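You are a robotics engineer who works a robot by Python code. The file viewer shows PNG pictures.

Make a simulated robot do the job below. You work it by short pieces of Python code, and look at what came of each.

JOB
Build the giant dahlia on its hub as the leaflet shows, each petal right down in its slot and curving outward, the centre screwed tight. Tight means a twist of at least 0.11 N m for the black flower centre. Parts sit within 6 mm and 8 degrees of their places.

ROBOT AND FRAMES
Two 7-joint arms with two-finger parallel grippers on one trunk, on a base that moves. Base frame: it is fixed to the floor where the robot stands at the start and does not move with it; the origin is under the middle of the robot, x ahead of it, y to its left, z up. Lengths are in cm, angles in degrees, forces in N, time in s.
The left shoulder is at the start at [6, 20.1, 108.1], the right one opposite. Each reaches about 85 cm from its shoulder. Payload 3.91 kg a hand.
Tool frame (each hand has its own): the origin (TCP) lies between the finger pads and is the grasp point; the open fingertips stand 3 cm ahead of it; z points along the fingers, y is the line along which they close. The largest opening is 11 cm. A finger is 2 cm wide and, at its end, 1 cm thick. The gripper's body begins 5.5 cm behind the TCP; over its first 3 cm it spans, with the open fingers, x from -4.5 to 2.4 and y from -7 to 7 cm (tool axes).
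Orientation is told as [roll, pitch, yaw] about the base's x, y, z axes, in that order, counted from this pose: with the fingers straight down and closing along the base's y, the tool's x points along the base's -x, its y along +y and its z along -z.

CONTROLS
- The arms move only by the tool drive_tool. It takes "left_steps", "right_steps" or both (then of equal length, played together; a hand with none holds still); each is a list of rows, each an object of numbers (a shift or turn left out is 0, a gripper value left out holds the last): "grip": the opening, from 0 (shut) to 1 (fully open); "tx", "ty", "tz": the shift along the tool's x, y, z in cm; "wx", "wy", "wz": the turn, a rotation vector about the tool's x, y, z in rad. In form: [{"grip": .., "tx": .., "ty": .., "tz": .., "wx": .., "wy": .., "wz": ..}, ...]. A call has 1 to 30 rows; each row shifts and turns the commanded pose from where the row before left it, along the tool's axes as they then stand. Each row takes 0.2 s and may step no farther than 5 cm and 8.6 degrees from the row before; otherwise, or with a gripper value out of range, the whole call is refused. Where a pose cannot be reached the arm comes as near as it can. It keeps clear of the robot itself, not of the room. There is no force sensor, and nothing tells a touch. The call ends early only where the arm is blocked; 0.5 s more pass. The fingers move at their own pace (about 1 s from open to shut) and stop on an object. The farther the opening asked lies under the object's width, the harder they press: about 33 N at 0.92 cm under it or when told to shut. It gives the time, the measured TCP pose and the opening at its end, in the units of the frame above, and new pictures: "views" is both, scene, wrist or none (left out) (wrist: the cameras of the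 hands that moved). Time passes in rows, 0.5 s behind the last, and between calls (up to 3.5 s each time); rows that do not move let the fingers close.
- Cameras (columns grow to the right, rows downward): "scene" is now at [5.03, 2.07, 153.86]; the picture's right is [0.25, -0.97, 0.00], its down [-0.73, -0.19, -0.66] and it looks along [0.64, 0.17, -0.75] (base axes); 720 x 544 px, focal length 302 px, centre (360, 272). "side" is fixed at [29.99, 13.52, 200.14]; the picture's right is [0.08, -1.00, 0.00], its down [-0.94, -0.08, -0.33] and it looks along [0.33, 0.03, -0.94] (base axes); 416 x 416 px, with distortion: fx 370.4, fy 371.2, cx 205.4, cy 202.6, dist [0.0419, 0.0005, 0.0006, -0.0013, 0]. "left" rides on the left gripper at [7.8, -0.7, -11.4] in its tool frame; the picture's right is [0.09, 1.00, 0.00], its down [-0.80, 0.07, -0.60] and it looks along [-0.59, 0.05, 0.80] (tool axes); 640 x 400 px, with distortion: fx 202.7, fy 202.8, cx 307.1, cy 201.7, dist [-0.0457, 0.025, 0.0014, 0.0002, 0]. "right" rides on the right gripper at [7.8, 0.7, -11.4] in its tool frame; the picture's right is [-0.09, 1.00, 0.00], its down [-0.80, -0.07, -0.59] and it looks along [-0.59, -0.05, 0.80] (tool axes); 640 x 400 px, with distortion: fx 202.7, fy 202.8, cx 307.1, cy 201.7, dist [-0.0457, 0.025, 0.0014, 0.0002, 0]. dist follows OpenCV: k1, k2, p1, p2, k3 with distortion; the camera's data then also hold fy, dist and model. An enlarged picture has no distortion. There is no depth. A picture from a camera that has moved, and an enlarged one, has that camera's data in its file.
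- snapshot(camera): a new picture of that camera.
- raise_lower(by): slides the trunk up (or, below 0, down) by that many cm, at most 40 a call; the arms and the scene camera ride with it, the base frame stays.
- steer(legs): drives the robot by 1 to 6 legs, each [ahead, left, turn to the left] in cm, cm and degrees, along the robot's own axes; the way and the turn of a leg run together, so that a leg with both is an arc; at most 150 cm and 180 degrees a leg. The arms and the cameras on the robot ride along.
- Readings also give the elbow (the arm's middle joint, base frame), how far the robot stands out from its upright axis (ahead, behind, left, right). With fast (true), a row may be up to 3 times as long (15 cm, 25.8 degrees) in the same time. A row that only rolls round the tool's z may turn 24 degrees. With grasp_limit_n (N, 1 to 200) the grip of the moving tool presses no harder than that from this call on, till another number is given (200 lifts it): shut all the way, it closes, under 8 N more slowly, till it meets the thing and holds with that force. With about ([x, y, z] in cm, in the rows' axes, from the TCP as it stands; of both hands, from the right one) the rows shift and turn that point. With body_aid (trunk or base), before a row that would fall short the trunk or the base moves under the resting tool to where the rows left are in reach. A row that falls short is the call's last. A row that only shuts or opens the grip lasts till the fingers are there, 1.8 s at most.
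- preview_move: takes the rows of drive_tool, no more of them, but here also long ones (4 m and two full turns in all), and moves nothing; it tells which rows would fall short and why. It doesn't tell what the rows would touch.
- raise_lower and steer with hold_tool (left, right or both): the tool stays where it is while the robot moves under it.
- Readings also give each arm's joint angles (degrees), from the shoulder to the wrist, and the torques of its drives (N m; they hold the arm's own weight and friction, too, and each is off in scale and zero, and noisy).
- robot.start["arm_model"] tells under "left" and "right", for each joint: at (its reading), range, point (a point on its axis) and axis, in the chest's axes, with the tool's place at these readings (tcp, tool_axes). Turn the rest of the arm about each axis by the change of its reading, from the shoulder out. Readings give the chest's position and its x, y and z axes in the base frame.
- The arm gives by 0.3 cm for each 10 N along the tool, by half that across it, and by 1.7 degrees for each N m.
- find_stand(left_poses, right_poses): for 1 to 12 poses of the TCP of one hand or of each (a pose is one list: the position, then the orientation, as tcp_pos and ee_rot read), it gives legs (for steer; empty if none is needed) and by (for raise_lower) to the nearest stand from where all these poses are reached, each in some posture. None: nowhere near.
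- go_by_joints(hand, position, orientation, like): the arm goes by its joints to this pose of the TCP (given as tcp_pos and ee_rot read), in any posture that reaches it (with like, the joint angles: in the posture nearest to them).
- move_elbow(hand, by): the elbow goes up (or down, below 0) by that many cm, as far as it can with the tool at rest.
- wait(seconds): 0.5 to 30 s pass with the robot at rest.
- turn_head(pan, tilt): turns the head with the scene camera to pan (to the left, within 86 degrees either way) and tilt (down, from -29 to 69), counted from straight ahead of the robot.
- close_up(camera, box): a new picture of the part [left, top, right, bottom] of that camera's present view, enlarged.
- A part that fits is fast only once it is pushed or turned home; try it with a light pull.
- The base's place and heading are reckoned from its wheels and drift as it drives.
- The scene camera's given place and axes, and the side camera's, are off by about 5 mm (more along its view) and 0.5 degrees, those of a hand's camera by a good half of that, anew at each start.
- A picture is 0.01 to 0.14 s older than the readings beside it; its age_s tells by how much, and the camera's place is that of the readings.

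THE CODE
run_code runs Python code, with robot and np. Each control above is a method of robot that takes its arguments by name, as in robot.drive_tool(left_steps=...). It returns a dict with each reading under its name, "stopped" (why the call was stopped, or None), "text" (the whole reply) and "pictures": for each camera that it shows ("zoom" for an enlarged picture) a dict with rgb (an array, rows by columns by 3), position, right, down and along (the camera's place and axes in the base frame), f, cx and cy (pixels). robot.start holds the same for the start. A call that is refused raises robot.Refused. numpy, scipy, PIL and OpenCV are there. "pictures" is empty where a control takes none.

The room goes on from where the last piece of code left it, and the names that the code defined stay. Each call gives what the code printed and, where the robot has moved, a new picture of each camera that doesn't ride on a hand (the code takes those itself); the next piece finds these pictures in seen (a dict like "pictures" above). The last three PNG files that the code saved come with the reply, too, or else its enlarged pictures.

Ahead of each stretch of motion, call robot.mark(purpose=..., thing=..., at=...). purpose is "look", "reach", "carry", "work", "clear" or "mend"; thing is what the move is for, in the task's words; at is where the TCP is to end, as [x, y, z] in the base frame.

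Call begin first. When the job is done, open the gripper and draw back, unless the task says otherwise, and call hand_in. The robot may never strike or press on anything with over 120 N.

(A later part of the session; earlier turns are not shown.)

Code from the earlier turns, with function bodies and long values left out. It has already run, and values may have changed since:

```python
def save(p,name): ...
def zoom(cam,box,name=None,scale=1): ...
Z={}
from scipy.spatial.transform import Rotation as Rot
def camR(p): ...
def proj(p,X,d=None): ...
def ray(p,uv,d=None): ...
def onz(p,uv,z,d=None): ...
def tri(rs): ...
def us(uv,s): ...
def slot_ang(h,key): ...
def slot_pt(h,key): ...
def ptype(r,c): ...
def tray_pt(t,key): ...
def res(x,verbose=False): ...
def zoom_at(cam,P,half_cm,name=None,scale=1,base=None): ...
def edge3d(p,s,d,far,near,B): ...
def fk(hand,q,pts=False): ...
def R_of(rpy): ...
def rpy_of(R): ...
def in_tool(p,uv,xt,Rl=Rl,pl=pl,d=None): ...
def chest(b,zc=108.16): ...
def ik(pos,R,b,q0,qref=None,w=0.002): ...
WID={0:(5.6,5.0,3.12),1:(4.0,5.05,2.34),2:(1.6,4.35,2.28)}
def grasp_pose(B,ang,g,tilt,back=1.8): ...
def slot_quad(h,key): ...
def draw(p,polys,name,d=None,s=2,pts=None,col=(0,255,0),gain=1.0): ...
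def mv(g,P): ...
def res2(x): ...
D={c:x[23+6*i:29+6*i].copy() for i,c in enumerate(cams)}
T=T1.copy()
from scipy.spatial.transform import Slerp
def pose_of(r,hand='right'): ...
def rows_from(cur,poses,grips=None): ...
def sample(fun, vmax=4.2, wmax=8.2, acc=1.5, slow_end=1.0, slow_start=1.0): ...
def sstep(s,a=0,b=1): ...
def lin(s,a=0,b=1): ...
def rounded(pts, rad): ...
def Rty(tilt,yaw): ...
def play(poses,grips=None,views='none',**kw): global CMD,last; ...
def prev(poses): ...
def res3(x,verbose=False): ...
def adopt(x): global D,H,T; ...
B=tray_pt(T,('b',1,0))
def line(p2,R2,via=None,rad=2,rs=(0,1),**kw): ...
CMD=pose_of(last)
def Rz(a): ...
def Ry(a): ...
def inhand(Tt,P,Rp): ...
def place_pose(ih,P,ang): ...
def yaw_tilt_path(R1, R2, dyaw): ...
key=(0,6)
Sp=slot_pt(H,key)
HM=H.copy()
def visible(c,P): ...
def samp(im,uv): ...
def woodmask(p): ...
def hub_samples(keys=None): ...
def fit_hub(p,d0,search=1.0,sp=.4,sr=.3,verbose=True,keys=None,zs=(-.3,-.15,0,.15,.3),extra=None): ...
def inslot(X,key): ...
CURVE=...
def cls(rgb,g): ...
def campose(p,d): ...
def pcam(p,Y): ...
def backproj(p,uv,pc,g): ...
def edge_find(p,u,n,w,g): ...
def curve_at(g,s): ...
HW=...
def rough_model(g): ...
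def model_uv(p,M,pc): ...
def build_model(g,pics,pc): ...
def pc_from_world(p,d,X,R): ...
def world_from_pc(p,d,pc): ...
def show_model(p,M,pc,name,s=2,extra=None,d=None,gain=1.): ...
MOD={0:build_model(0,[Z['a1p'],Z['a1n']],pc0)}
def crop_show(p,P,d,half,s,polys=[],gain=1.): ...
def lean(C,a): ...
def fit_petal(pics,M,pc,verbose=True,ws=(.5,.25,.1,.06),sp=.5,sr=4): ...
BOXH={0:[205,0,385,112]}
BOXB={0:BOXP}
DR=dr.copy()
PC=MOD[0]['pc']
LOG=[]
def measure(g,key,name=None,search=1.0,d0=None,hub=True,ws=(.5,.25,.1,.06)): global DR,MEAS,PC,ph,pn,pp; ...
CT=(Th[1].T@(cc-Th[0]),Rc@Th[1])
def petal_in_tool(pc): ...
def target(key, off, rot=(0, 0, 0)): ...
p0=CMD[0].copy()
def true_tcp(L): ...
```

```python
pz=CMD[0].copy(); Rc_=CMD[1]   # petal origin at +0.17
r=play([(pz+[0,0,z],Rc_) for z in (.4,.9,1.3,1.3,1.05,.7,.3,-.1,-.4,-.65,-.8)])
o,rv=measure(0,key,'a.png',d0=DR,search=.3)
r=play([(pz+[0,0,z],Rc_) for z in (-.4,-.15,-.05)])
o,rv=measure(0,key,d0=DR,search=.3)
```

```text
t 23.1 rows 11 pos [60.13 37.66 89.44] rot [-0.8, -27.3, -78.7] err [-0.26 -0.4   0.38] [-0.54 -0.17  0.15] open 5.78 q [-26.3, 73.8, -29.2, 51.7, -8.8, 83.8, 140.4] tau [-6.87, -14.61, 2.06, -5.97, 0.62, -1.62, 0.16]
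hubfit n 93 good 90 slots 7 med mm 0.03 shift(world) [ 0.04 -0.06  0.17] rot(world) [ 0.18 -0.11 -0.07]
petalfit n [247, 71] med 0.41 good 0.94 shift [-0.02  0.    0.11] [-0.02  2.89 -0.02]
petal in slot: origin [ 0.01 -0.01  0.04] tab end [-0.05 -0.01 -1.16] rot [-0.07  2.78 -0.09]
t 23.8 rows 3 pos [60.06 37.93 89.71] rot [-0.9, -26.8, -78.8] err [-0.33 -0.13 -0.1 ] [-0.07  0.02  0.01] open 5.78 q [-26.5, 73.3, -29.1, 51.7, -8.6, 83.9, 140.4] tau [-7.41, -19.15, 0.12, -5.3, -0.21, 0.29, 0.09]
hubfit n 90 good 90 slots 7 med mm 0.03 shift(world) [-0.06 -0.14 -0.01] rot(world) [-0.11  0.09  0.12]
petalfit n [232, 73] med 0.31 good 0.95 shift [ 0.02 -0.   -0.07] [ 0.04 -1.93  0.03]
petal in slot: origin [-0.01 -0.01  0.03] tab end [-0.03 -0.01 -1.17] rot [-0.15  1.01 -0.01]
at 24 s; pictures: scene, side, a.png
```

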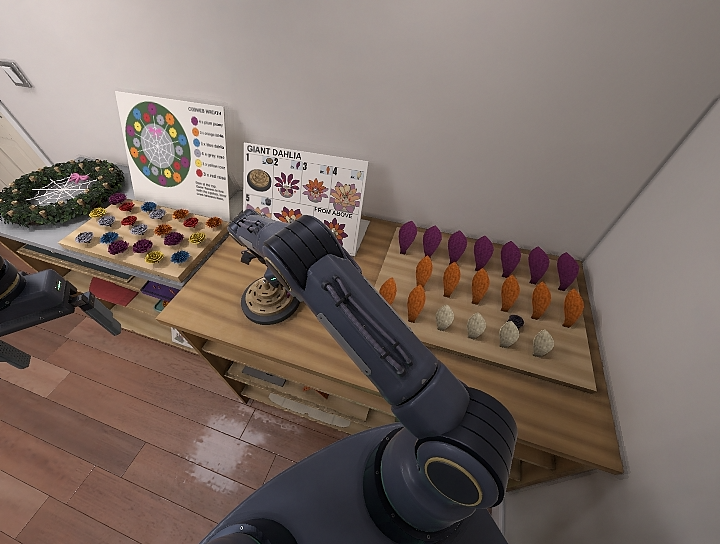

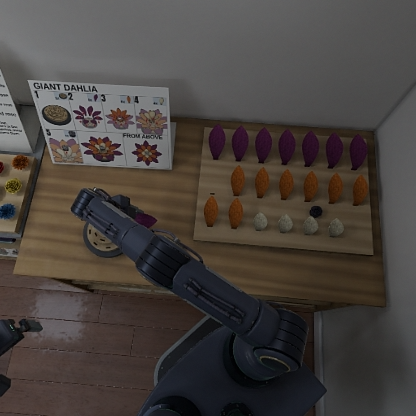

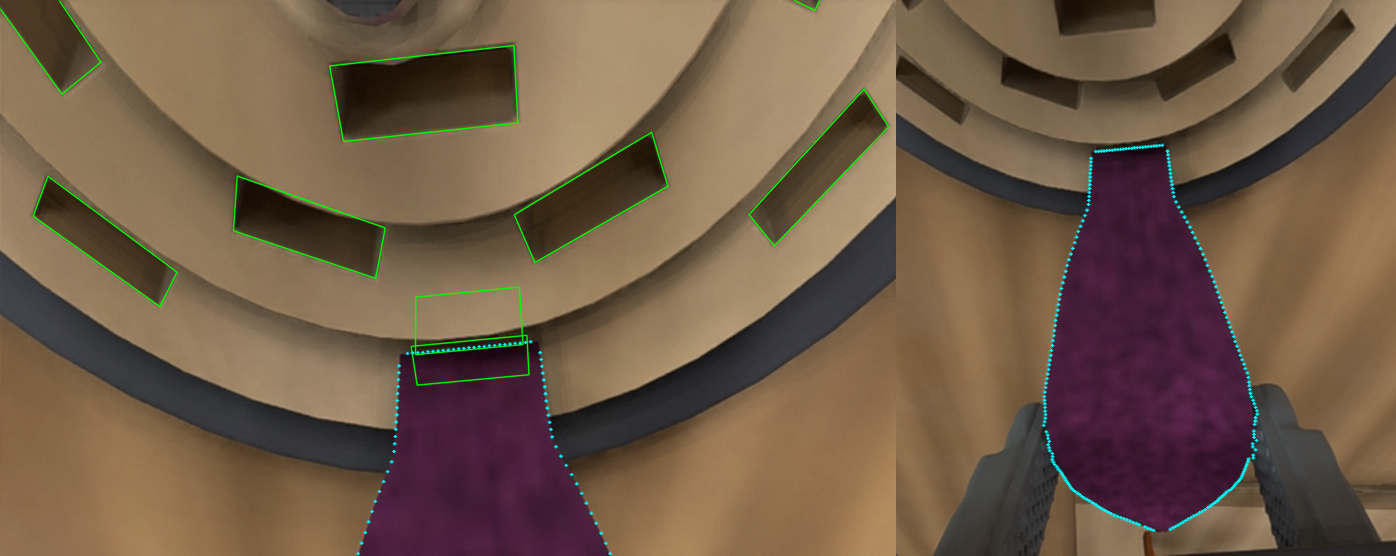

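```python
r=play([(pz+[0,0,.08],Rc_)])
o,rv=measure(0,key,'a.png',d0=DR,search=.3)
def showlog(n):
  for L in LOG[-n:]:
    p,R=true_tcp(L); Rs=Rz(slot_ang(HM,L['key'])); pt,Rt=petal_in_tool(L['pc'])
    print('cmd',Rs.T@(L['cmd'][0]-slot_pt(HM,L['key'])),'true-cmd',Rs.T@(p-L['cmd'][0]),Rs.T@np.degrees(Rot.from_matrix(R@L['cmd'][1].T).as_rotvec()),'inhand',pt,'o',L['o'],L['rv'])
showlog(8)
```

```text
t 24.1 rows 1 pos [59.98 37.97 89.94] rot [-0.9, -26.7, -78.8] err [-0.41 -0.09 -0.  ] [0.03 0.04 0.01] open 5.78 q [-26.6, 73.0, -29.1, 52.0, -8.6, 83.9, 140.4] tau [-7.51, -18.74, -0.23, -5.05, -0.3, 0.43, 0.07]
hubfit n 99 good 97 slots 7 med mm 0.03 shift(world) [ 0.05  0.12 -0.14] rot(world) [-0.07  0.1  -0.09]
petalfit n [247, 73] med 0.26 good 0.98 shift [ 0.01 -0.   -0.03] [-0.   -0.86 -0.02]
petal in slot: origin [-0.01 -0.03  0.17] tab end [-0.02 -0.03 -1.03] rot [-0.15  0.29  0.03]
cmd [ 4.47 -0.11  8.48] true-cmd [-0.47  0.2  -0.3 ] [ 0.19  0.58 -0.05] inhand [ 6.46 -0.08  4.26] o [ 0.06 -0.08  1.53] [-0.06  0.2   0.  ]
cmd [ 4.39 -0.04  7.67] true-cmd [-0.43  0.19 -0.23] [ 0.21  0.14 -0.04] inhand [ 6.48 -0.08  4.2 ] o [ 0.04 -0.01  0.77] [0.03 0.06 0.01]
cmd [ 4.39 -0.04  6.77] true-cmd [-0.44  0.22 -0.09] [ 0.16  0.12 -0.05] inhand [ 6.49 -0.08  4.19] o [0.02 0.01 0.02] [-0.03  0.17 -0.01]
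cmd [ 4.39 -0.04  6.57] true-cmd [-0.33  0.24 -0.03] [ 0.08 -0.01  0.02] inhand [ 6.55 -0.08  3.98] o [0.   0.02 0.04] [-0.12  1.78  0.06]
cmd [ 4.39 -0.04  7.12] true-cmd [-0.49  0.19 -0.3 ] [ 0.18  0.08 -0.05] inhand [ 6.49 -0.08  4.18] o [-0.02 -0.01  0.17] [-0.02  0.14 -0.  ]
cmd [ 4.39 -0.04  6.32] true-cmd [-0.24  0.2   0.12] [ 0.15 -0.17 -0.11] inhand [ 6.59 -0.08  3.83] o [ 0.01 -0.01  0.04] [-0.07  2.78 -0.09]
cmd [ 4.39 -0.04  7.07] true-cmd [-0.41  0.21 -0.47] [ 0.02 -0.01 -0.06] inhand [ 6.52 -0.08  4.07] o [-0.01 -0.01  0.03] [-0.15  1.01 -0.01]
cmd [ 4.39 -0.04  7.2 ] true-cmd [-0.47  0.19 -0.4 ] [ 0.03  0.13 -0.  ] inhand [ 6.48 -0.08  4.17] o [-0.01 -0.03  0.17] [-0.15  0.29  0.03]
at 24 s; pictures: scene, side, a.png
```

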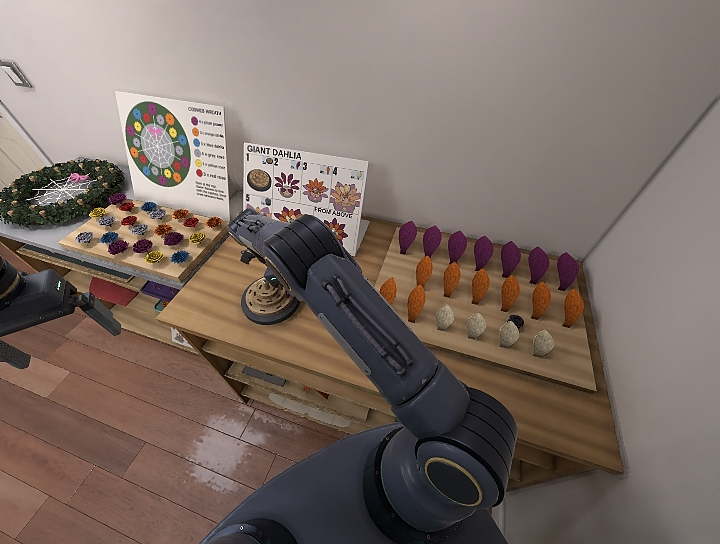

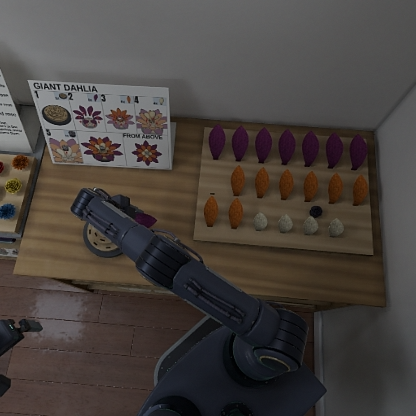

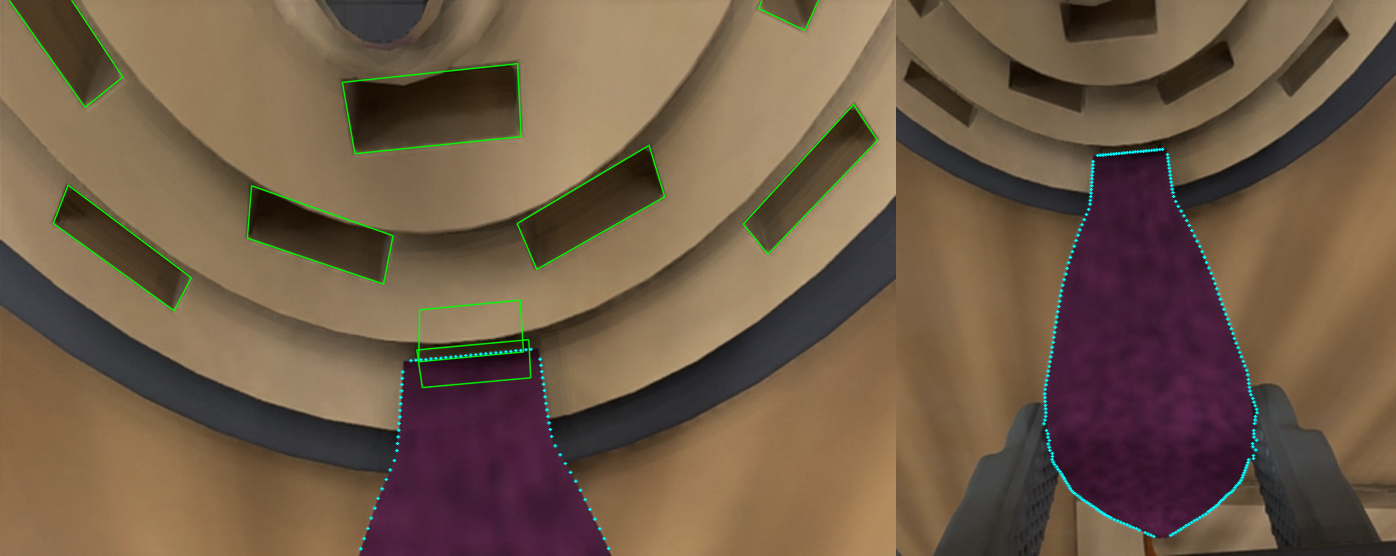

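```python
o,rv=measure(0,key,d0=DR,search=.3)
r=play([(pz+[0,0,.28],Rc_)])
o,rv=measure(0,key,'a.png',d0=DR,search=.3); showlog(3)
```

```text
hubfit n 99 good 97 slots 7 med mm 0.03 shift(world) [ 0.    0.01 -0.  ] rot(world) [-0.03  0.01 -0.  ]
petalfit n [246, 73] med 0.28 good 0.97 shift [ 0.  0. -0.] [-0.01 -0.01 -0.  ]
petal in slot: origin [-0.01 -0.03  0.17] tab end [-0.02 -0.03 -1.03] rot [-0.17  0.25  0.02]
t 24.6 rows 1 pos [60.   37.96 90.19] rot [-0.7, -26.8, -78.8] err [-0.39 -0.1   0.05] [-0.04 -0.16  0.1 ] open 5.78 q [-26.7, 72.9, -29.2, 52.0, -8.6, 84.0, 140.4] tau [-7.5, -18.94, 0.13, -5.22, -0.21, 0.67, -0.02]
hubfit n 105 good 99 slots 8 med mm 0.04 shift(world) [0.06 0.07 0.03] rot(world) [ 0.05 -0.08  0.16]
petalfit n [247, 73] med 0.29 good 0.96 shift [ 0.  0. -0.] [ 0.02 -0.1   0.01]
petal in slot: origin [-0.   -0.03  0.43] tab end [-0.01 -0.04 -0.77] rot [-0.11  0.21 -0.02]
cmd [ 4.39 -0.04  7.2 ] true-cmd [-0.47  0.19 -0.4 ] [ 0.03  0.13 -0.  ] inhand [ 6.48 -0.08  4.17] o [-0.01 -0.03  0.17] [-0.15  0.29  0.03]
cmd [ 4.39 -0.04  7.2 ] true-cmd [-0.48  0.19 -0.39] [ 0.02  0.1  -0.  ] inhand [ 6.48 -0.08  4.17] o [-0.01 -0.03  0.17] [-0.17  0.25  0.02]
cmd [ 4.39 -0.04  7.4 ] true-cmd [-0.47  0.18 -0.33] [ 0.06  0.15 -0.06] inhand [ 6.48 -0.08  4.18] o [-0.   -0.03  0.43] [-0.11  0.21 -0.02]
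at 25 s; pictures: scene, side, a.png
```

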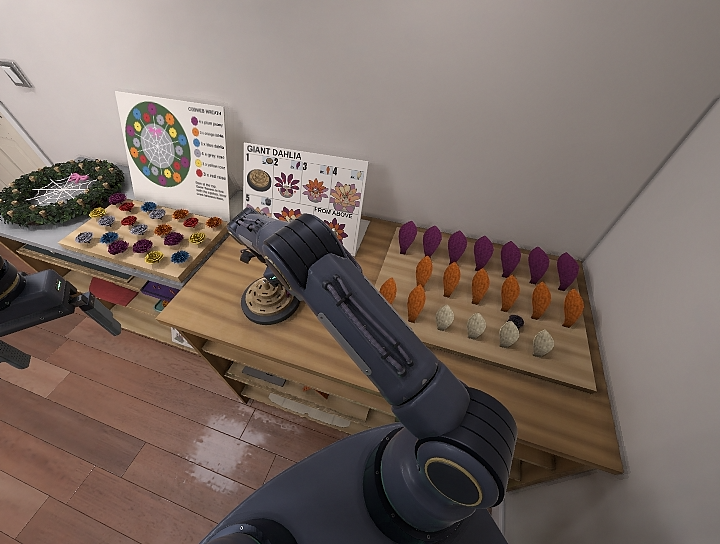

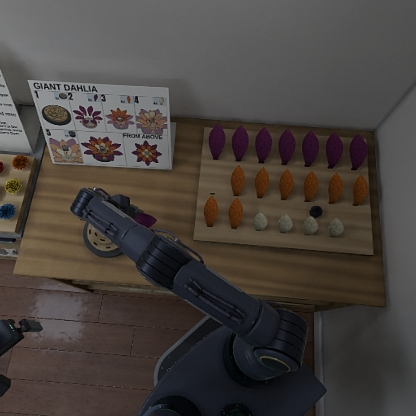

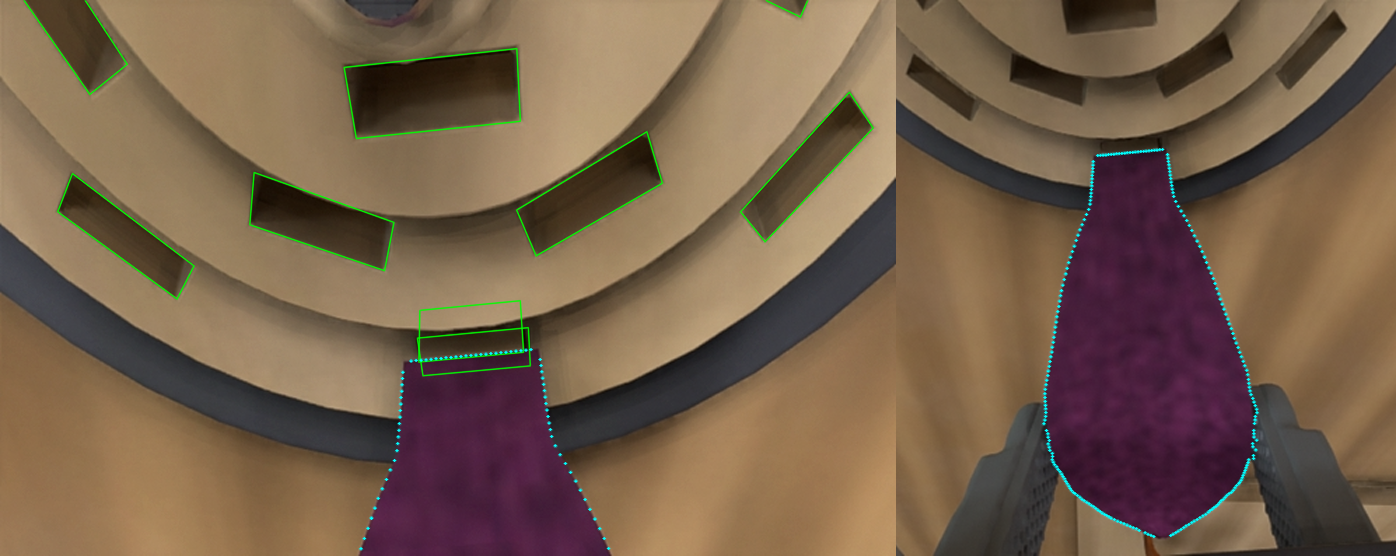

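```python
r=play([(pz+[0,0,z],Rc_) for z in (0,-.3,-.5)])
o,rv=measure(0,key,d0=DR,search=.3)
robot.mark(purpose='clear',thing='purple petal 1',at=[float(a) for a in CMD[0]+[0,0,6]])
r=play([CMD],[7.0/11])
o,rv=measure(0,key,'a.png',d0=DR,search=.4); showlog(2)
```

```text
t 25.4 rows 3 pos [60.12 37.82 89.62] rot [-0.7, -26.9, -78.8] err [-0.27 -0.24  0.26] [-0.14 -0.18  0.1 ] open 5.78 q [-26.5, 73.3, -29.2, 52.1, -8.6, 83.5, 140.5] tau [-6.6, -15.59, 1.06, -4.77, 0.23, -0.3, 0.03]
hubfit n 96 good 95 slots 7 med mm 0.04 shift(world) [-0.07  0.01  0.22] rot(world) [ 0.05  0.02 -0.07]
petalfit n [241, 73] med 0.31 good 0.96 shift [-0.01  0.    0.04] [ 0.01  1.19 -0.02]
petal in slot: origin [ 0.01 -0.03  0.02] tab end [-0.02 -0.04 -1.17] rot [-0.07  1.43 -0.07]
t 26.6 rows 1 pos [60.02 38.03 89.31] rot [-0.8, -27.0, -78.8] err [-0.37 -0.03 -0.05] [-0.25 -0.11  0.05] open 6.95 q [-26.4, 73.7, -29.1, 51.9, -8.6, 83.5, 140.6] tau [-6.67, -18.84, -0.11, -5.44, -0.36, 0.36, 0.07]
hubfit n 92 good 92 slots 7 med mm 0.04 shift(world) [-0.1   0.02 -0.19] rot(world) [ 0.09  0.01 -0.04]
petalfit n [243, 67] med 0.41 good 0.92 shift [0.31 0.01 0.14] [0.13 2.37 0.05]
petal in slot: origin [ 0.04 -0.03  0.05] tab end [-0.04 -0.03 -1.15] rot [ 0.03  3.68 -0.  ]
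cmd [ 4.39 -0.04  6.62] true-cmd [-0.35  0.17 -0.06] [ 0.1   0.18 -0.08] inhand [ 6.52 -0.08  4.04] o [ 0.01 -0.03  0.02] [-0.07  1.43 -0.07]
cmd [ 4.39 -0.04  6.62] true-cmd [-0.46  0.15 -0.3 ] [ 0.07  0.06 -0.06] inhand [ 6.29 -0.06  3.86] o [ 0.04 -0.03  0.05] [ 0.03  3.68 -0.  ]
at 27 s; pictures: scene, side, a.png
```

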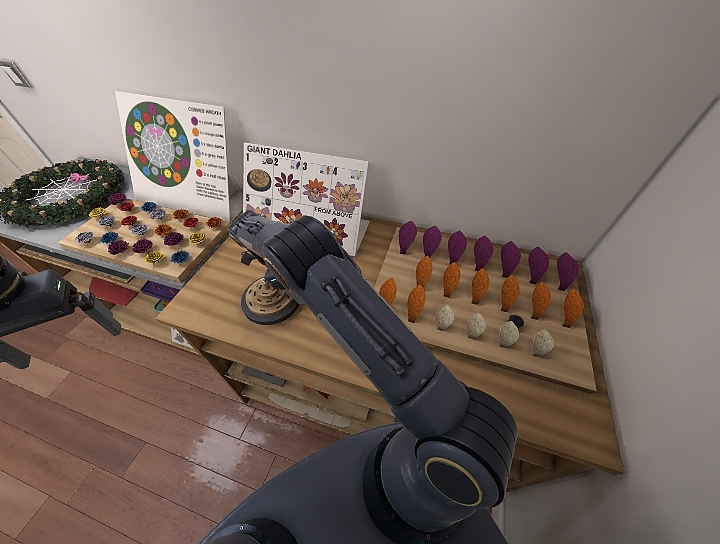

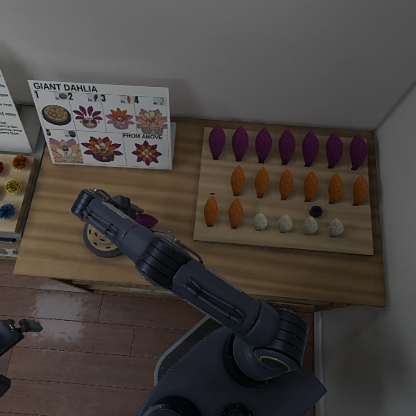

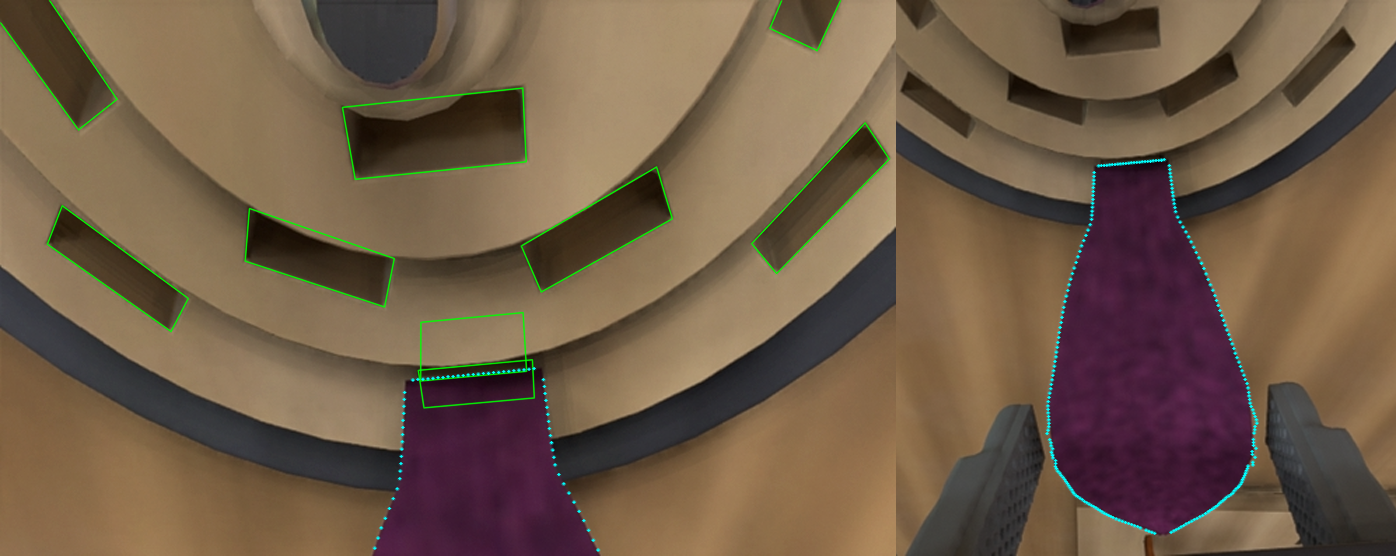

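```python
for n in ['p1','g0','g1']:
    pc=pc_from_world(Z[n],D['right'],B+[.3,-.05,.05],Ry(2.5))
    pc=fit_petal([Z[n]],MOD[0],pc); X,Rw=world_from_pc(Z[n],D['right'],pc); print(n,X-B,np.degrees(Rot.from_matrix(Rw).as_rotvec()),petal_in_tool(pc)[0])
    if n=='g0': PCG=pc
pc=fit_petal([Z['h1']],MOD[0],MOD[0]['pc']); print(petal_in_tool(pc)[0],np.degrees(Rot.from_matrix(world_from_pc(Z['h1'],D['right'],pc)[1]).as_rotvec()))
_=zoom('right',[270,55,330,92],'a.png',1.5)
_=zoom_at('left',Sp+[0,-1,1],2.5,'b.png',1.5)
```

```text
petalfit n [223] med 0.74 good 0.78 shift [-0.11 -0.04  0.06] [ 0.14 -0.77  0.1 ]
p1 [ 0.25 -0.09  0.07] [0.14 1.73 0.09] [ 8.82 -0.25  8.59]
petalfit n [196] med 0.43 good 0.9 shift [ 0.1  -0.11 -0.01] [-0.   -0.78  0.12]
g0 [ 0.47 -0.17 -0.01] [-0.    1.72  0.12] [ 6.4  -0.12  4.24]
petalfit n [198] med 0.33 good 0.95 shift [ 0.06 -0.11  0.05] [ 0.27 -0.96 -0.18]
g1 [ 0.44 -0.13  0.04] [ 0.26  1.54 -0.18] [ 6.47 -0.1   4.21]
petalfit n [234] med 0.33 good 0.96 shift [ 0.01 -0.   -0.  ] [-0.07 -0.04  0.06]
[ 6.45 -0.09  4.27] [ 0.45  1.13 -0.23]
at 27 s; pictures: a.png, b.png
```

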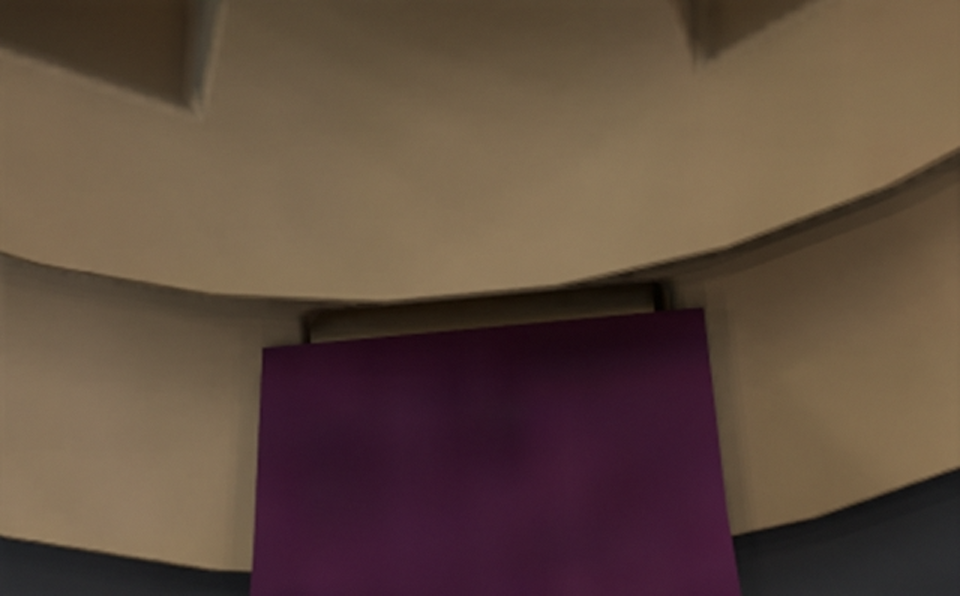

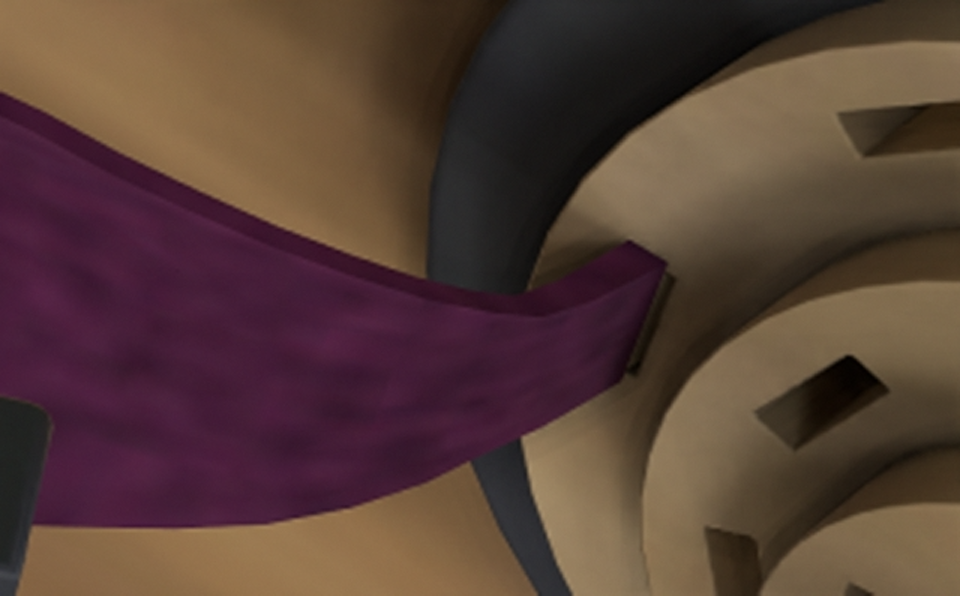

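```python
from scipy.spatial import cKDTree
def petal_cloud(g):
    C=CURVE[g]; L=np.r_[0,np.cumsum(np.linalg.norm(np.diff(C,axis=0),axis=1))]-.3; pts=[]
    for s_ in np.arange(0,L[-2]+.1,.25):
        x,z=curve_at(g,s_); w=np.interp(s_,L,HW[g]); x2,z2=curve_at(g,s_+.1); n=np.array([z2-z,-(x2-x)]); n/=np.linalg.norm(n)
        for y in np.linspace(-w,w,max(2,int(2*w/.3)+1)):
            pts+= [[x,y,z],[x+.4*n[0],y,z+.4*n[1]]]
    for z in (-.4,-.8,-1.2):
        for y in (-.7,0,.7): pts+=[[-.2,y,z],[.2,y,z]]
    return np.array(pts)
CLOUD={g:petal_cloud(g) for g in range(3)}
INTRAY={(r_,c) for r_ in range(3) for c in range(7)}-{(0,6),(1,0)}; PLACED={(0,6)}; CENTRE_IN_TRAY=True
def tray_origin(rc): return tray_pt(T,('b',)+rc)+[.3,-.06,.05]
def box_pts(x,y,z,st=.5):
    g=np.meshgrid(*[np.linspace(a,b,max(2,int((b-a)/st)+1)) for a,b in (x,y,z)],indexing='ij'); P=np.stack(g,-1)
    m=np.ones(P.shape[:3],bool); m[1:-1,1:-1,1:-1]=False; return P[m]
def obstacles(skip=None):
    O=[CLOUD[ptype(*rc)]@Ry(1.5).T+tray_origin(rc) for rc in INTRAY if rc!=skip]
    O+=[CLOUD[k[0]]@(Rz(slot_ang(HM,k))@Ry(3.5)).T+slot_pt(HM,k) for k in PLACED if k!=skip]
    O.append(box_pts((-.7,.7),(-.7,.7),(0,3.7),.3)+[HM[0],HM[1],HM[8]])
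    O.append(np.array([[82.2+15.8*u,y,80+26.4*u] for u in np.linspace(0,1,40) for y in np.linspace(30,72,50)]))
    O.append(np.array([[103.5,y,z] for z in np.arange(80,125,1.) for y in np.arange(-42,70,1.)])); O.append(np.array([[x,-41.7,z] for z in np.arange(80,125,1.) for x in np.arange(45,104,1.)]))
    if CENTRE_IN_TRAY and skip!='centre': O.append(box_pts((-1.5,1.5),(-1.5,1.5),(0,2.7))+[70.5,-19.4,81.7])
    return cKDTree(np.vstack(O))
def hand_cloud(op):
    h=op/2; P=[]
    for sd in (-1,1):
        P+=[box_pts((-1,1),(h,h+.97),(0,3),.3)*[1,sd,1],box_pts((-1,1),(h,h+1.42),(-5.5,.2),.4)*[1,sd,1]]
    P+=[box_pts((-4.5,2.4),(-7,7),(-11,-5.5),1),box_pts((6,10.5),(-1.3,2.7),(-14.5,-10.3),1),box_pts((-5,5),(-5,5),(-25,-11),2)]
    return np.vstack(P)
def clearance(poses,op,held=None,skip=None):
    tr=obstacles(skip); Hc=hand_cloud(op)
    if held is not None: Hc=np.vstack([Hc,CLOUD[held[0]]@held[2].T+held[1]])
    out=[]; prevp=CMD
    for p,R in poses:
        sl=Slerp([0,1],Rot.from_matrix([prevp[1],R]))
        out.append(min(tr.query(Hc@sl(u).as_matrix().T+prevp[0]+(p-prevp[0])*u)[0].min() for u in (.33,.66,1))); prevp=(p,R)
    return np.array(out)
def yaw_of(R): return np.degrees(np.arctan2(-R[0,1],R[1,1]))
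YAW=yaw_of(CMD[1])
def wrist(pose): return pose[0]-20.5*pose[1][:,2]
def transfer(goal,yaw2,zsafe,up=3.,down=3.,bow=0.,rot=(2.0,2.0),**kw):
    # wrist goes up, over, down; the hand turns on the way. zsafe: TCP height on the way
    w1,w2=wrist(CMD),wrist(goal); h1=max(zsafe-CMD[0][2],.3); h2=max(zsafe-goal[0][2],.3)
    a=w1+[0,0,h1]; b=w2+[0,0,h2]; pts=[w1,a,b,w2]; rad=[min(up,h1),min(down,h2)]
    if bow: pts=[w1,a,(a+b)/2+[-bow,-bow*.4,1.0],b,w2]; rad=[rad[0],30,rad[1]]
    path=rounded(pts,rad); rf=yaw_tilt_path(CMD[1],goal[1],yaw2-YAW)
    s0=max(h1-rot[0],0)/path.L; s1=1-max(h2-rot[1],0)/path.L
    def f(s):
        u=lin(s,s0,s1); u=.75*u+.25*sstep(u); R=rf(u); return path(s)+20.5*R[:,2],R
    return sample(f,**kw)
TILTS={0:25,1:18,2:10}; OPEN={0:7.0,1:5.5,2:5.5}
GP={0:np.array([5.2,0,4.95])}; GP[1]=np.array([3.9,0,5.1]); GP[2]=np.array([1.4,0,4.35])   # grip point in the petal's frame
GT=np.array([0,0,1.8])
def grasp_for(X,Rp,g,tilt=None):
    yaw=np.degrees(np.arctan2(Rp[1,0],Rp[0,0])); R=Rty(TILTS[g] if tilt is None else tilt,yaw); return X+Rp@GP[g]-R@GT,R
pt,Rt=petal_in_tool(MOD[0]['pc']); print('grip point in tool',pt+Rt@GP[0])
ETRAY=np.array([-.2,0,0.]) # true minus commanded at the tray
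rc=(2,0); gp,gR=grasp_for(tray_origin(rc),Ry(1.7),0); pre=(gp+[0,0,3.3]-ETRAY,gR)
poses=transfer(pre,0,96.5,bow=0,slow_start=.8,slow_end=.8); print(clearance(poses,7.0)); _=prev(poses)
```

```text
grip point in tool [-0.39 -0.15  2.11]
[0.46 0.5  2.27 4.57 5.48 6.03 8.94 8.43 6.68 5.83 5.77 6.31 6.61 4.1  2.22 1.46]
16 every row is in reach
at 27 s; pictures: scene, side
```

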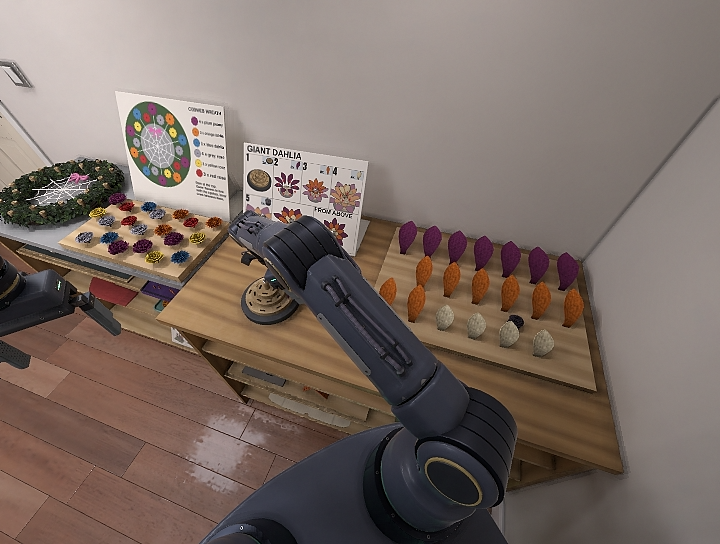

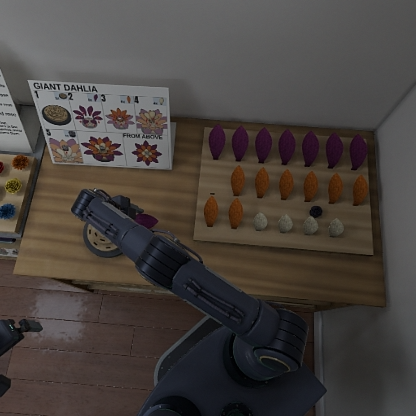

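```python
GT=np.array([-.15,-.14,1.85])
def fl(v): return [round(float(a),2) for a in v]
NAME={0:'purple petal',1:'orange petal',2:'cream petal'}
def see_tray(rc,name=None,E=None):
    # measure the petal in the tray from the pre-grasp; returns its pose in the tool frame
    global PC,pt_
    g=ptype(*rc); pt_=zoom('right',BOXT[g]); E=ETRAY if E is None else E
    Rp=CMD[1].T@Ry(1.7); X=CMD[1].T@(tray_origin(rc)-CMD[0]-E); pc=(CT[1]@Rp,CT[1]@(X-CT[0]))
    PC=fit_petal([pt_],MOD[g],pc,ws=(.7,.4,.2,.1,.06),sr=2)
    X,Rp=petal_in_tool(PC); Xw=CMD[0]+CMD[1]@X; Rw=CMD[1]@Rp
    print('tray petal (cmd frame) minus model',Xw-tray_origin(rc),'rot',np.degrees(Rot.from_matrix(Rw).as_rotvec()))
    im=show_model(pt_,MOD[g],PC,name,1.3)
    return Xw,Rw,im
BOXT={0:[195,10,415,215]}
robot.mark(purpose='reach',thing='purple petal 2',at=fl(gp))
r=play(poses); YAW=0
Xw,Rw,im=see_tray(rc,'a.png')
```

```text
t 30.8 rows 16 pos [92.13 14.84 91.58] rot [0.0, -25.0, 0.3] err [-0.26 -0.21  0.16] [ 0.  -0.   0.3] open 6.95 q [18.1, 52.0, -11.8, 58.0, -25.6, 40.2, 34.0] tau [-6.25, -18.88, 1.24, -6.16, -0.24, -0.36, 0.11]
petalfit n [236] med 0.49 good 0.87 shift [ 0.03  0.17 -0.04] [ 0.21 -0.13 -0.08]
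tray petal (cmd frame) minus model [ 0.24  0.19 -0.05] rot [ 0.21  1.57 -0.08]
at 31 s; pictures: scene, side, a.png
```

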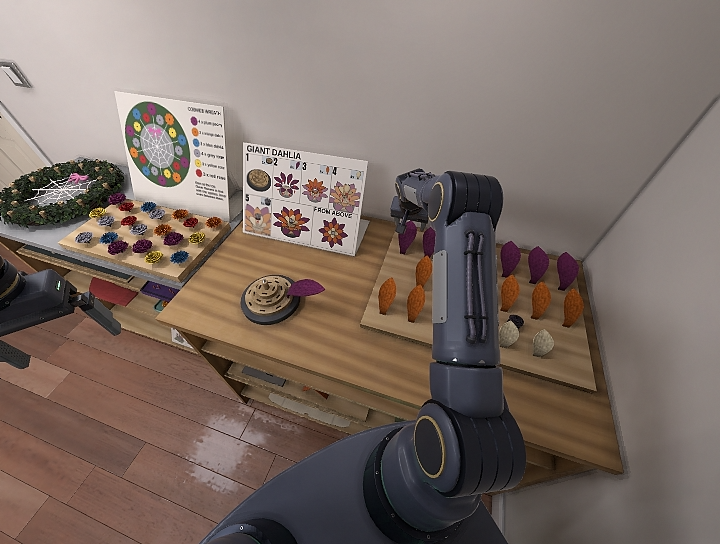

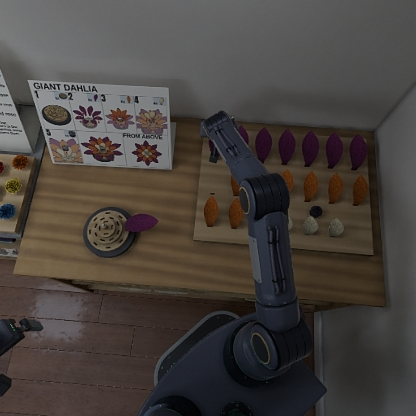

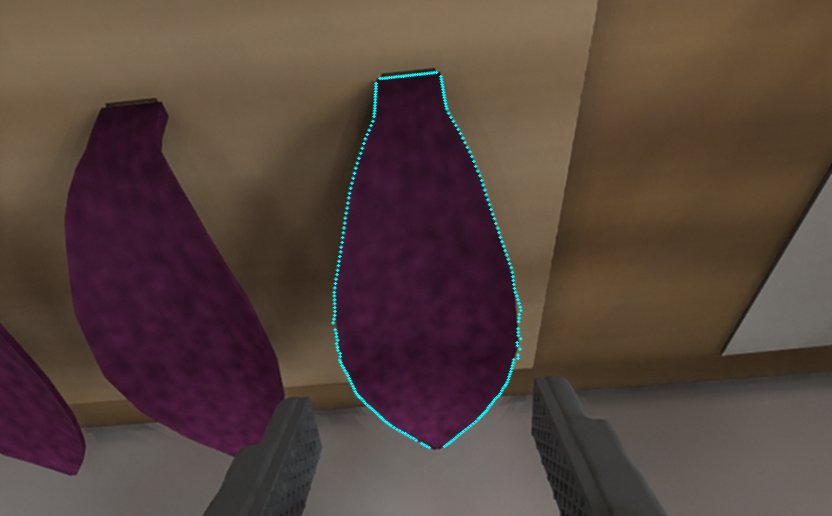

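```python
def grab(rc,Xw,Rw,tilt=None):
    global PC,YAW
    g=ptype(*rc); gp,gR=grasp_for(Xw,Rw,g,tilt); d=gp-CMD[0]
    poses=line(gp,gR,via=[CMD[0]+[d[0],d[1],-1.0]],rad=.6,vmax=2,acc=.8,rs=(0,.4))
    play(poses); r=play([CMD],[0.0]); YAW=yaw_of(CMD[1])
    Rp=CMD[1].T@Rw; X=CMD[1].T@(Xw-CMD[0]); pc=(CT[1]@Rp,CT[1]@(X-CT[0]))
    global pg_
    pg_=zoom('right',BOXB[g]); PC=fit_petal([pg_],MOD[g],pc,ws=(.4,.2,.1,.06),sr=2); pt,Rt=petal_in_tool(PC); print('grip point in tool',pt+Rt@GP[g],'pitch',np.degrees(Rot.from_matrix(CMD[1]@Rt).as_rotvec()))
    INTRAY.discard(rc); return r['right_opening']
ERRS=[]  # (key angle, tilt, true-cmd of the petal's origin in world, rot)
def note_err(L):
    pt,Rt=petal_in_tool(L['pc']); e=L['X']-(L['cmd'][0]+L['cmd'][1]@pt); w=Rot.from_matrix(L['Rw']@(L['cmd'][1]@Rt).T).as_rotvec()
    ERRS.append((L['ang'],e,w)); return e,np.degrees(w)
LOG[1]['ang']=-79.5; print(note_err(LOG[1]))
def pred_err(ang):
    a=np.array([e[0] for e in ERRS]); w=np.exp(-((a-ang)/50.)**2)*(0.85**np.arange(len(a))[::-1])+1e-6; w/=w.sum()
    return sum(wi*e[1] for wi,e in zip(w,ERRS)),sum(wi*e[2] for wi,e in zip(w,ERRS))
def plan_carry(g,key,ang,hov=1.9,bow=0.,zs=None,pitch=.7):
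    pt,Rt=petal_in_tool(PC); e,w=pred_err(ang)
    R2=Rot.from_rotvec(-w).as_matrix()@Rz(ang)@Ry(pitch)@Rt.T; p2=slot_pt(HM,key)+[0,0,hov]-e-R2@pt
    ztab=zs or {0:90.6,1:92.0,2:92.6}[g]; zsafe=ztab+1.2+(p2[2]-slot_pt(HM,key)[2]-hov)
    poses=transfer((p2,R2),ang+(yaw_of(R2)-ang+180)%360-180,zsafe,up=4,down=3.5,bow=bow,rot=(3,2),slow_start=.6,slow_end=.7)
    cl=clearance(poses,2*WID[g][2],(g,pt,Rt)); print('clear',cl.round(1)); return poses,cl
def carry(g,key,ang,poses,name=None):
    global YAW,DR
    play(poses); YAW=ang+(yaw_of(CMD[1])-ang+180)%360-180
    e,w=pred_err(ang); p=zoom('right',BOXH[g])
    # predicted true camera from the commanded pose
    Rt_=Rot.from_rotvec(w).as_matrix()@CMD[1]; pt,_=petal_in_tool(PC); ptrue=CMD[0]+CMD[1]@pt+e-Rt_@pt
    c=ptrue+Rt_@CT[0]; Rc=CT[1]@Rt_.T; d0=np.r_[camR(p)@(c-p['position']),Rot.from_matrix(Rc@camR(p).T).as_rotvec()]
    o,rv=measure(g,key,name,d0=d0,search=.8); LOG[-1]['ang']=ang; print('true-cmd',note_err(LOG[-1])); return o,rv
op=grab(rc,Xw,Rw); assert 5.6<op<5.95
key=(0,7); ang=slot_ang(HM,key)-360
poses,cl=plan_carry(0,key,ang); r=prev(poses)
assert 'every row' in r['text'] and cl[4:-3].min()>1
robot.mark(purpose='carry',thing='purple petal 2',at=fl(poses[-1][0]-[0,0,1.9]))
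o,rv=carry(0,key,ang,poses,'a.png')
```

```text
(array([ 0.13,  0.57, -0.26]), array([ 0.61, -0.09, -0.05]))
t 32.0 rows 4 pos [92.1  15.36 88.03] rot [0.0, -25.0, 0.3] err [-0.16  0.   -0.04] [0.   0.   0.38] open 6.95 q [18.4, 55.6, -12.6, 57.9, -25.8, 36.9, 35.5] tau [-6.42, -19.36, 1.52, -5.57, -0.21, -0.56, 0.06]
t 33.1 rows 1 pos [92.12 15.36 88.04] rot [-0.2, -24.8, 0.4] err [-0.14  0.   -0.03] [-0.18  0.2   0.39] open 5.76 q [18.4, 55.7, -12.6, 57.6, -25.8, 37.3, 35.4] tau [-6.43, -18.54, 1.73, -6.01, -0.21, -0.44, 0.07]
petalfit n [247] med 0.45 good 0.91 shift [-0.04 -0.04  0.05] [-1.63 -0.14  0.34]
grip point in tool [-0.14 -0.16  1.78] pitch [-1.42  1.43  0.29]
clear [1.4 1.4 1.6 3.6 5.3 6.5 4.8 4.7 5.9 6.9 6.9 4.8 4.4 3.5 2.3 2.1 1.8]
17 every row is in reach
t 37.6 rows 17 pos [66.74 41.73 91.59] rot [0.9, -26.1, -35.0] err [-0.19 -0.23  0.24] [-0.11 -0.05  0.16] open 5.76 q [-24.6, 70.2, -24.4, 52.3, -24.5, 67.6, 104.4] tau [-6.77, -18.92, 0.23, -5.67, -0.5, -0.02, 0.06]
hubfit n 77 good 77 slots 5 med mm 0.03 shift(world) [-0.25 -0.19  0.11] rot(world) [-0.34  0.11  0.11]
petalfit n [240, 76] med 0.37 good 0.92 shift [-0.01  0.    0.01] [ 0.01  0.24 -0.09]
petal in slot: origin [-0.1  -0.35  2.05] tab end [-0.12 -0.35  0.85] rot [-0.33  0.84  0.02]
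true-cmd (array([-0.14,  0.31, -0.13]), array([0.27, 0.02, 0.07]))
at 38 s; pictures: scene, side, a.png
```

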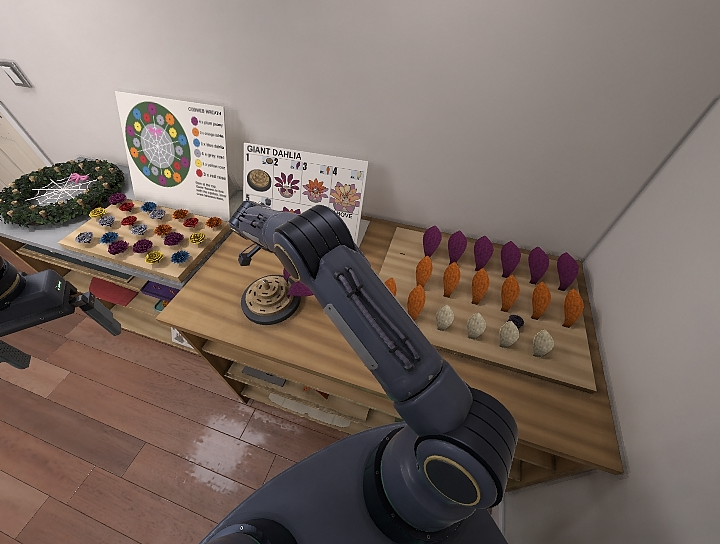

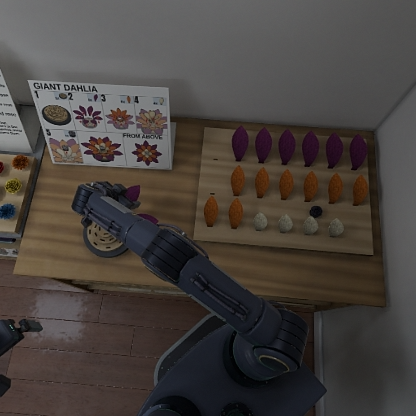

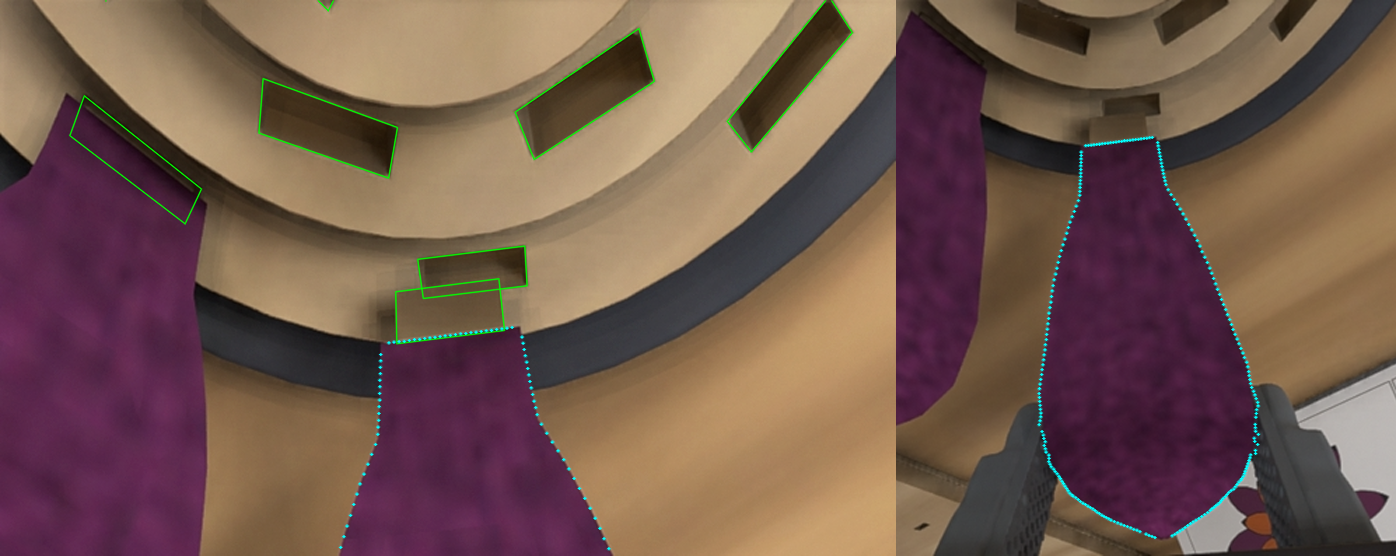

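```python
def insert(g,key,o,rv,name=None,press=.25,pitch=.7):
    for it in range(3):
        tab=o[:2]+np.array([-np.radians(rv[1]),np.radians(rv[0])])*1.2
        if np.abs(tab).max()<(.13 if it==0 else .16) and abs(rv[2])<1.5 and abs(rv[0])<1.5: break
        z=max(1.45,min(o[2],1.45)); p2,R2=target(key,[0,0,z],(0,pitch,0))
        sl=Slerp([0,1],Rot.from_matrix([CMD[1],R2])); d=p2-CMD[0]
        play([(CMD[0]+d*[.6,.6,.35],sl(.6).as_matrix()),(CMD[0]+d*[.95,.95,.8],sl(.95).as_matrix()),(p2,R2)])
        o,rv=measure(g,key,d0=DR,search=.35)
    else: raise RuntimeError('not lined up')
    zs=[z for z in (1.6,) if z<o[2]-.2]+[min(1.33,o[2]),1.05,.65,.25,-.05,-press]
    poses=[target(key,[0,0,z],(0,pitch,0)) for z in zs]
    robot.mark(purpose='work',thing=NAME[g],at=fl(poses[-1][0]))
    play(poses); o,rv=measure(g,key,name,d0=DR,search=.4,ws=(.7,.4,.2,.1,.06))
    return o,rv
def seated(o,rv): return o[2]<.1 and np.abs(o[:2]).max()<.1 and np.abs(rv).max()<5.5
def release(g,key,name=None,op=None):
    robot.mark(purpose='clear',thing=NAME[g],at=fl(CMD[0]+[0,0,6]))
    play([CMD],[(op or OPEN[g])/11]); PLACED.add(key)
    return measure(g,key,name,d0=DR,search=.4)
o,rv=insert(0,key,o,rv,'a.png'); assert seated(o,rv)
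o,rv=release(0,key,'a.png')
```

```text
t 38.6 rows 3 pos [66.87 42.   90.82] rot [0.9, -26.1, -35.0] err [-0.3  -0.17  0.06] [-0.3   0.25  0.18] open 5.76 q [-24.2, 71.3, -24.3, 51.0, -24.4, 67.7, 104.4] tau [-7.19, -18.73, 0.03, -5.69, -0.54, 0.0, 0.14]
hubfit n 80 good 80 slots 7 med mm 0.05 shift(world) [ 0.08 -0.15  0.15] rot(world) [-0.23  0.02 -0.02]
petalfit n [242, 76] med 0.35 good 0.91 shift [ 0. -0. -0.] [-0.01 -0.01 -0.01]
petal in slot: origin [-0.07 -0.01  1.5 ] tab end [-0.09 -0.03  0.3 ] rot [-0.51  0.77 -0.04]
t 40.0 rows 6 pos [67.08 42.06 89.39] rot [1.6, -26.3, -35.2] err [-0.12 -0.04  0.37] [-0.29  0.07  0.25] open 5.76 q [-23.8, 72.7, -24.7, 51.4, -24.6, 65.6, 105.4] tau [-7.7, -15.56, 1.74, -5.02, 0.36, -0.68, 0.22]
hubfit n 69 good 69 slots 8 med mm 0.04 shift(world) [ 0.01  0.18 -0.07] rot(world) [-0.06  0.06  0.07]
petalfit n [241, 76] med 0.37 good 0.9 shift [-0.   -0.    0.06] [-0.17  1.42  0.09]
petal in slot: origin [0.01 0.   0.03] tab end [-0.03 -0.   -1.17] rot [-0.2   1.83  0.16]
t 40.9 rows 1 pos [66.92 42.1  89.09] rot [1.8, -26.0, -35.2] err [-0.28  0.    0.07] [0.03 0.21 0.34] open 6.94 q [-23.9, 72.7, -24.6, 51.7, -24.4, 65.1, 105.6] tau [-7.06, -19.06, -0.19, -5.37, -0.54, -0.04, 0.11]
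hubfit n 84 good 79 slots 9 med mm 0.05 shift(world) [-0.03  0.01 -0.1 ] rot(world) [-0.18  0.01 -0.02]
petalfit n [242, 68] med 0.35 good 0.9 shift [ 0.36 -0.11  0.17] [ 0.11  1.29 -0.25]
petal in slot: origin [0.03 0.   0.09] tab end [-0.05  0.   -1.11] rot [-0.15  3.52 -0.04]
at 41 s; pictures: scene, side, a.png
```

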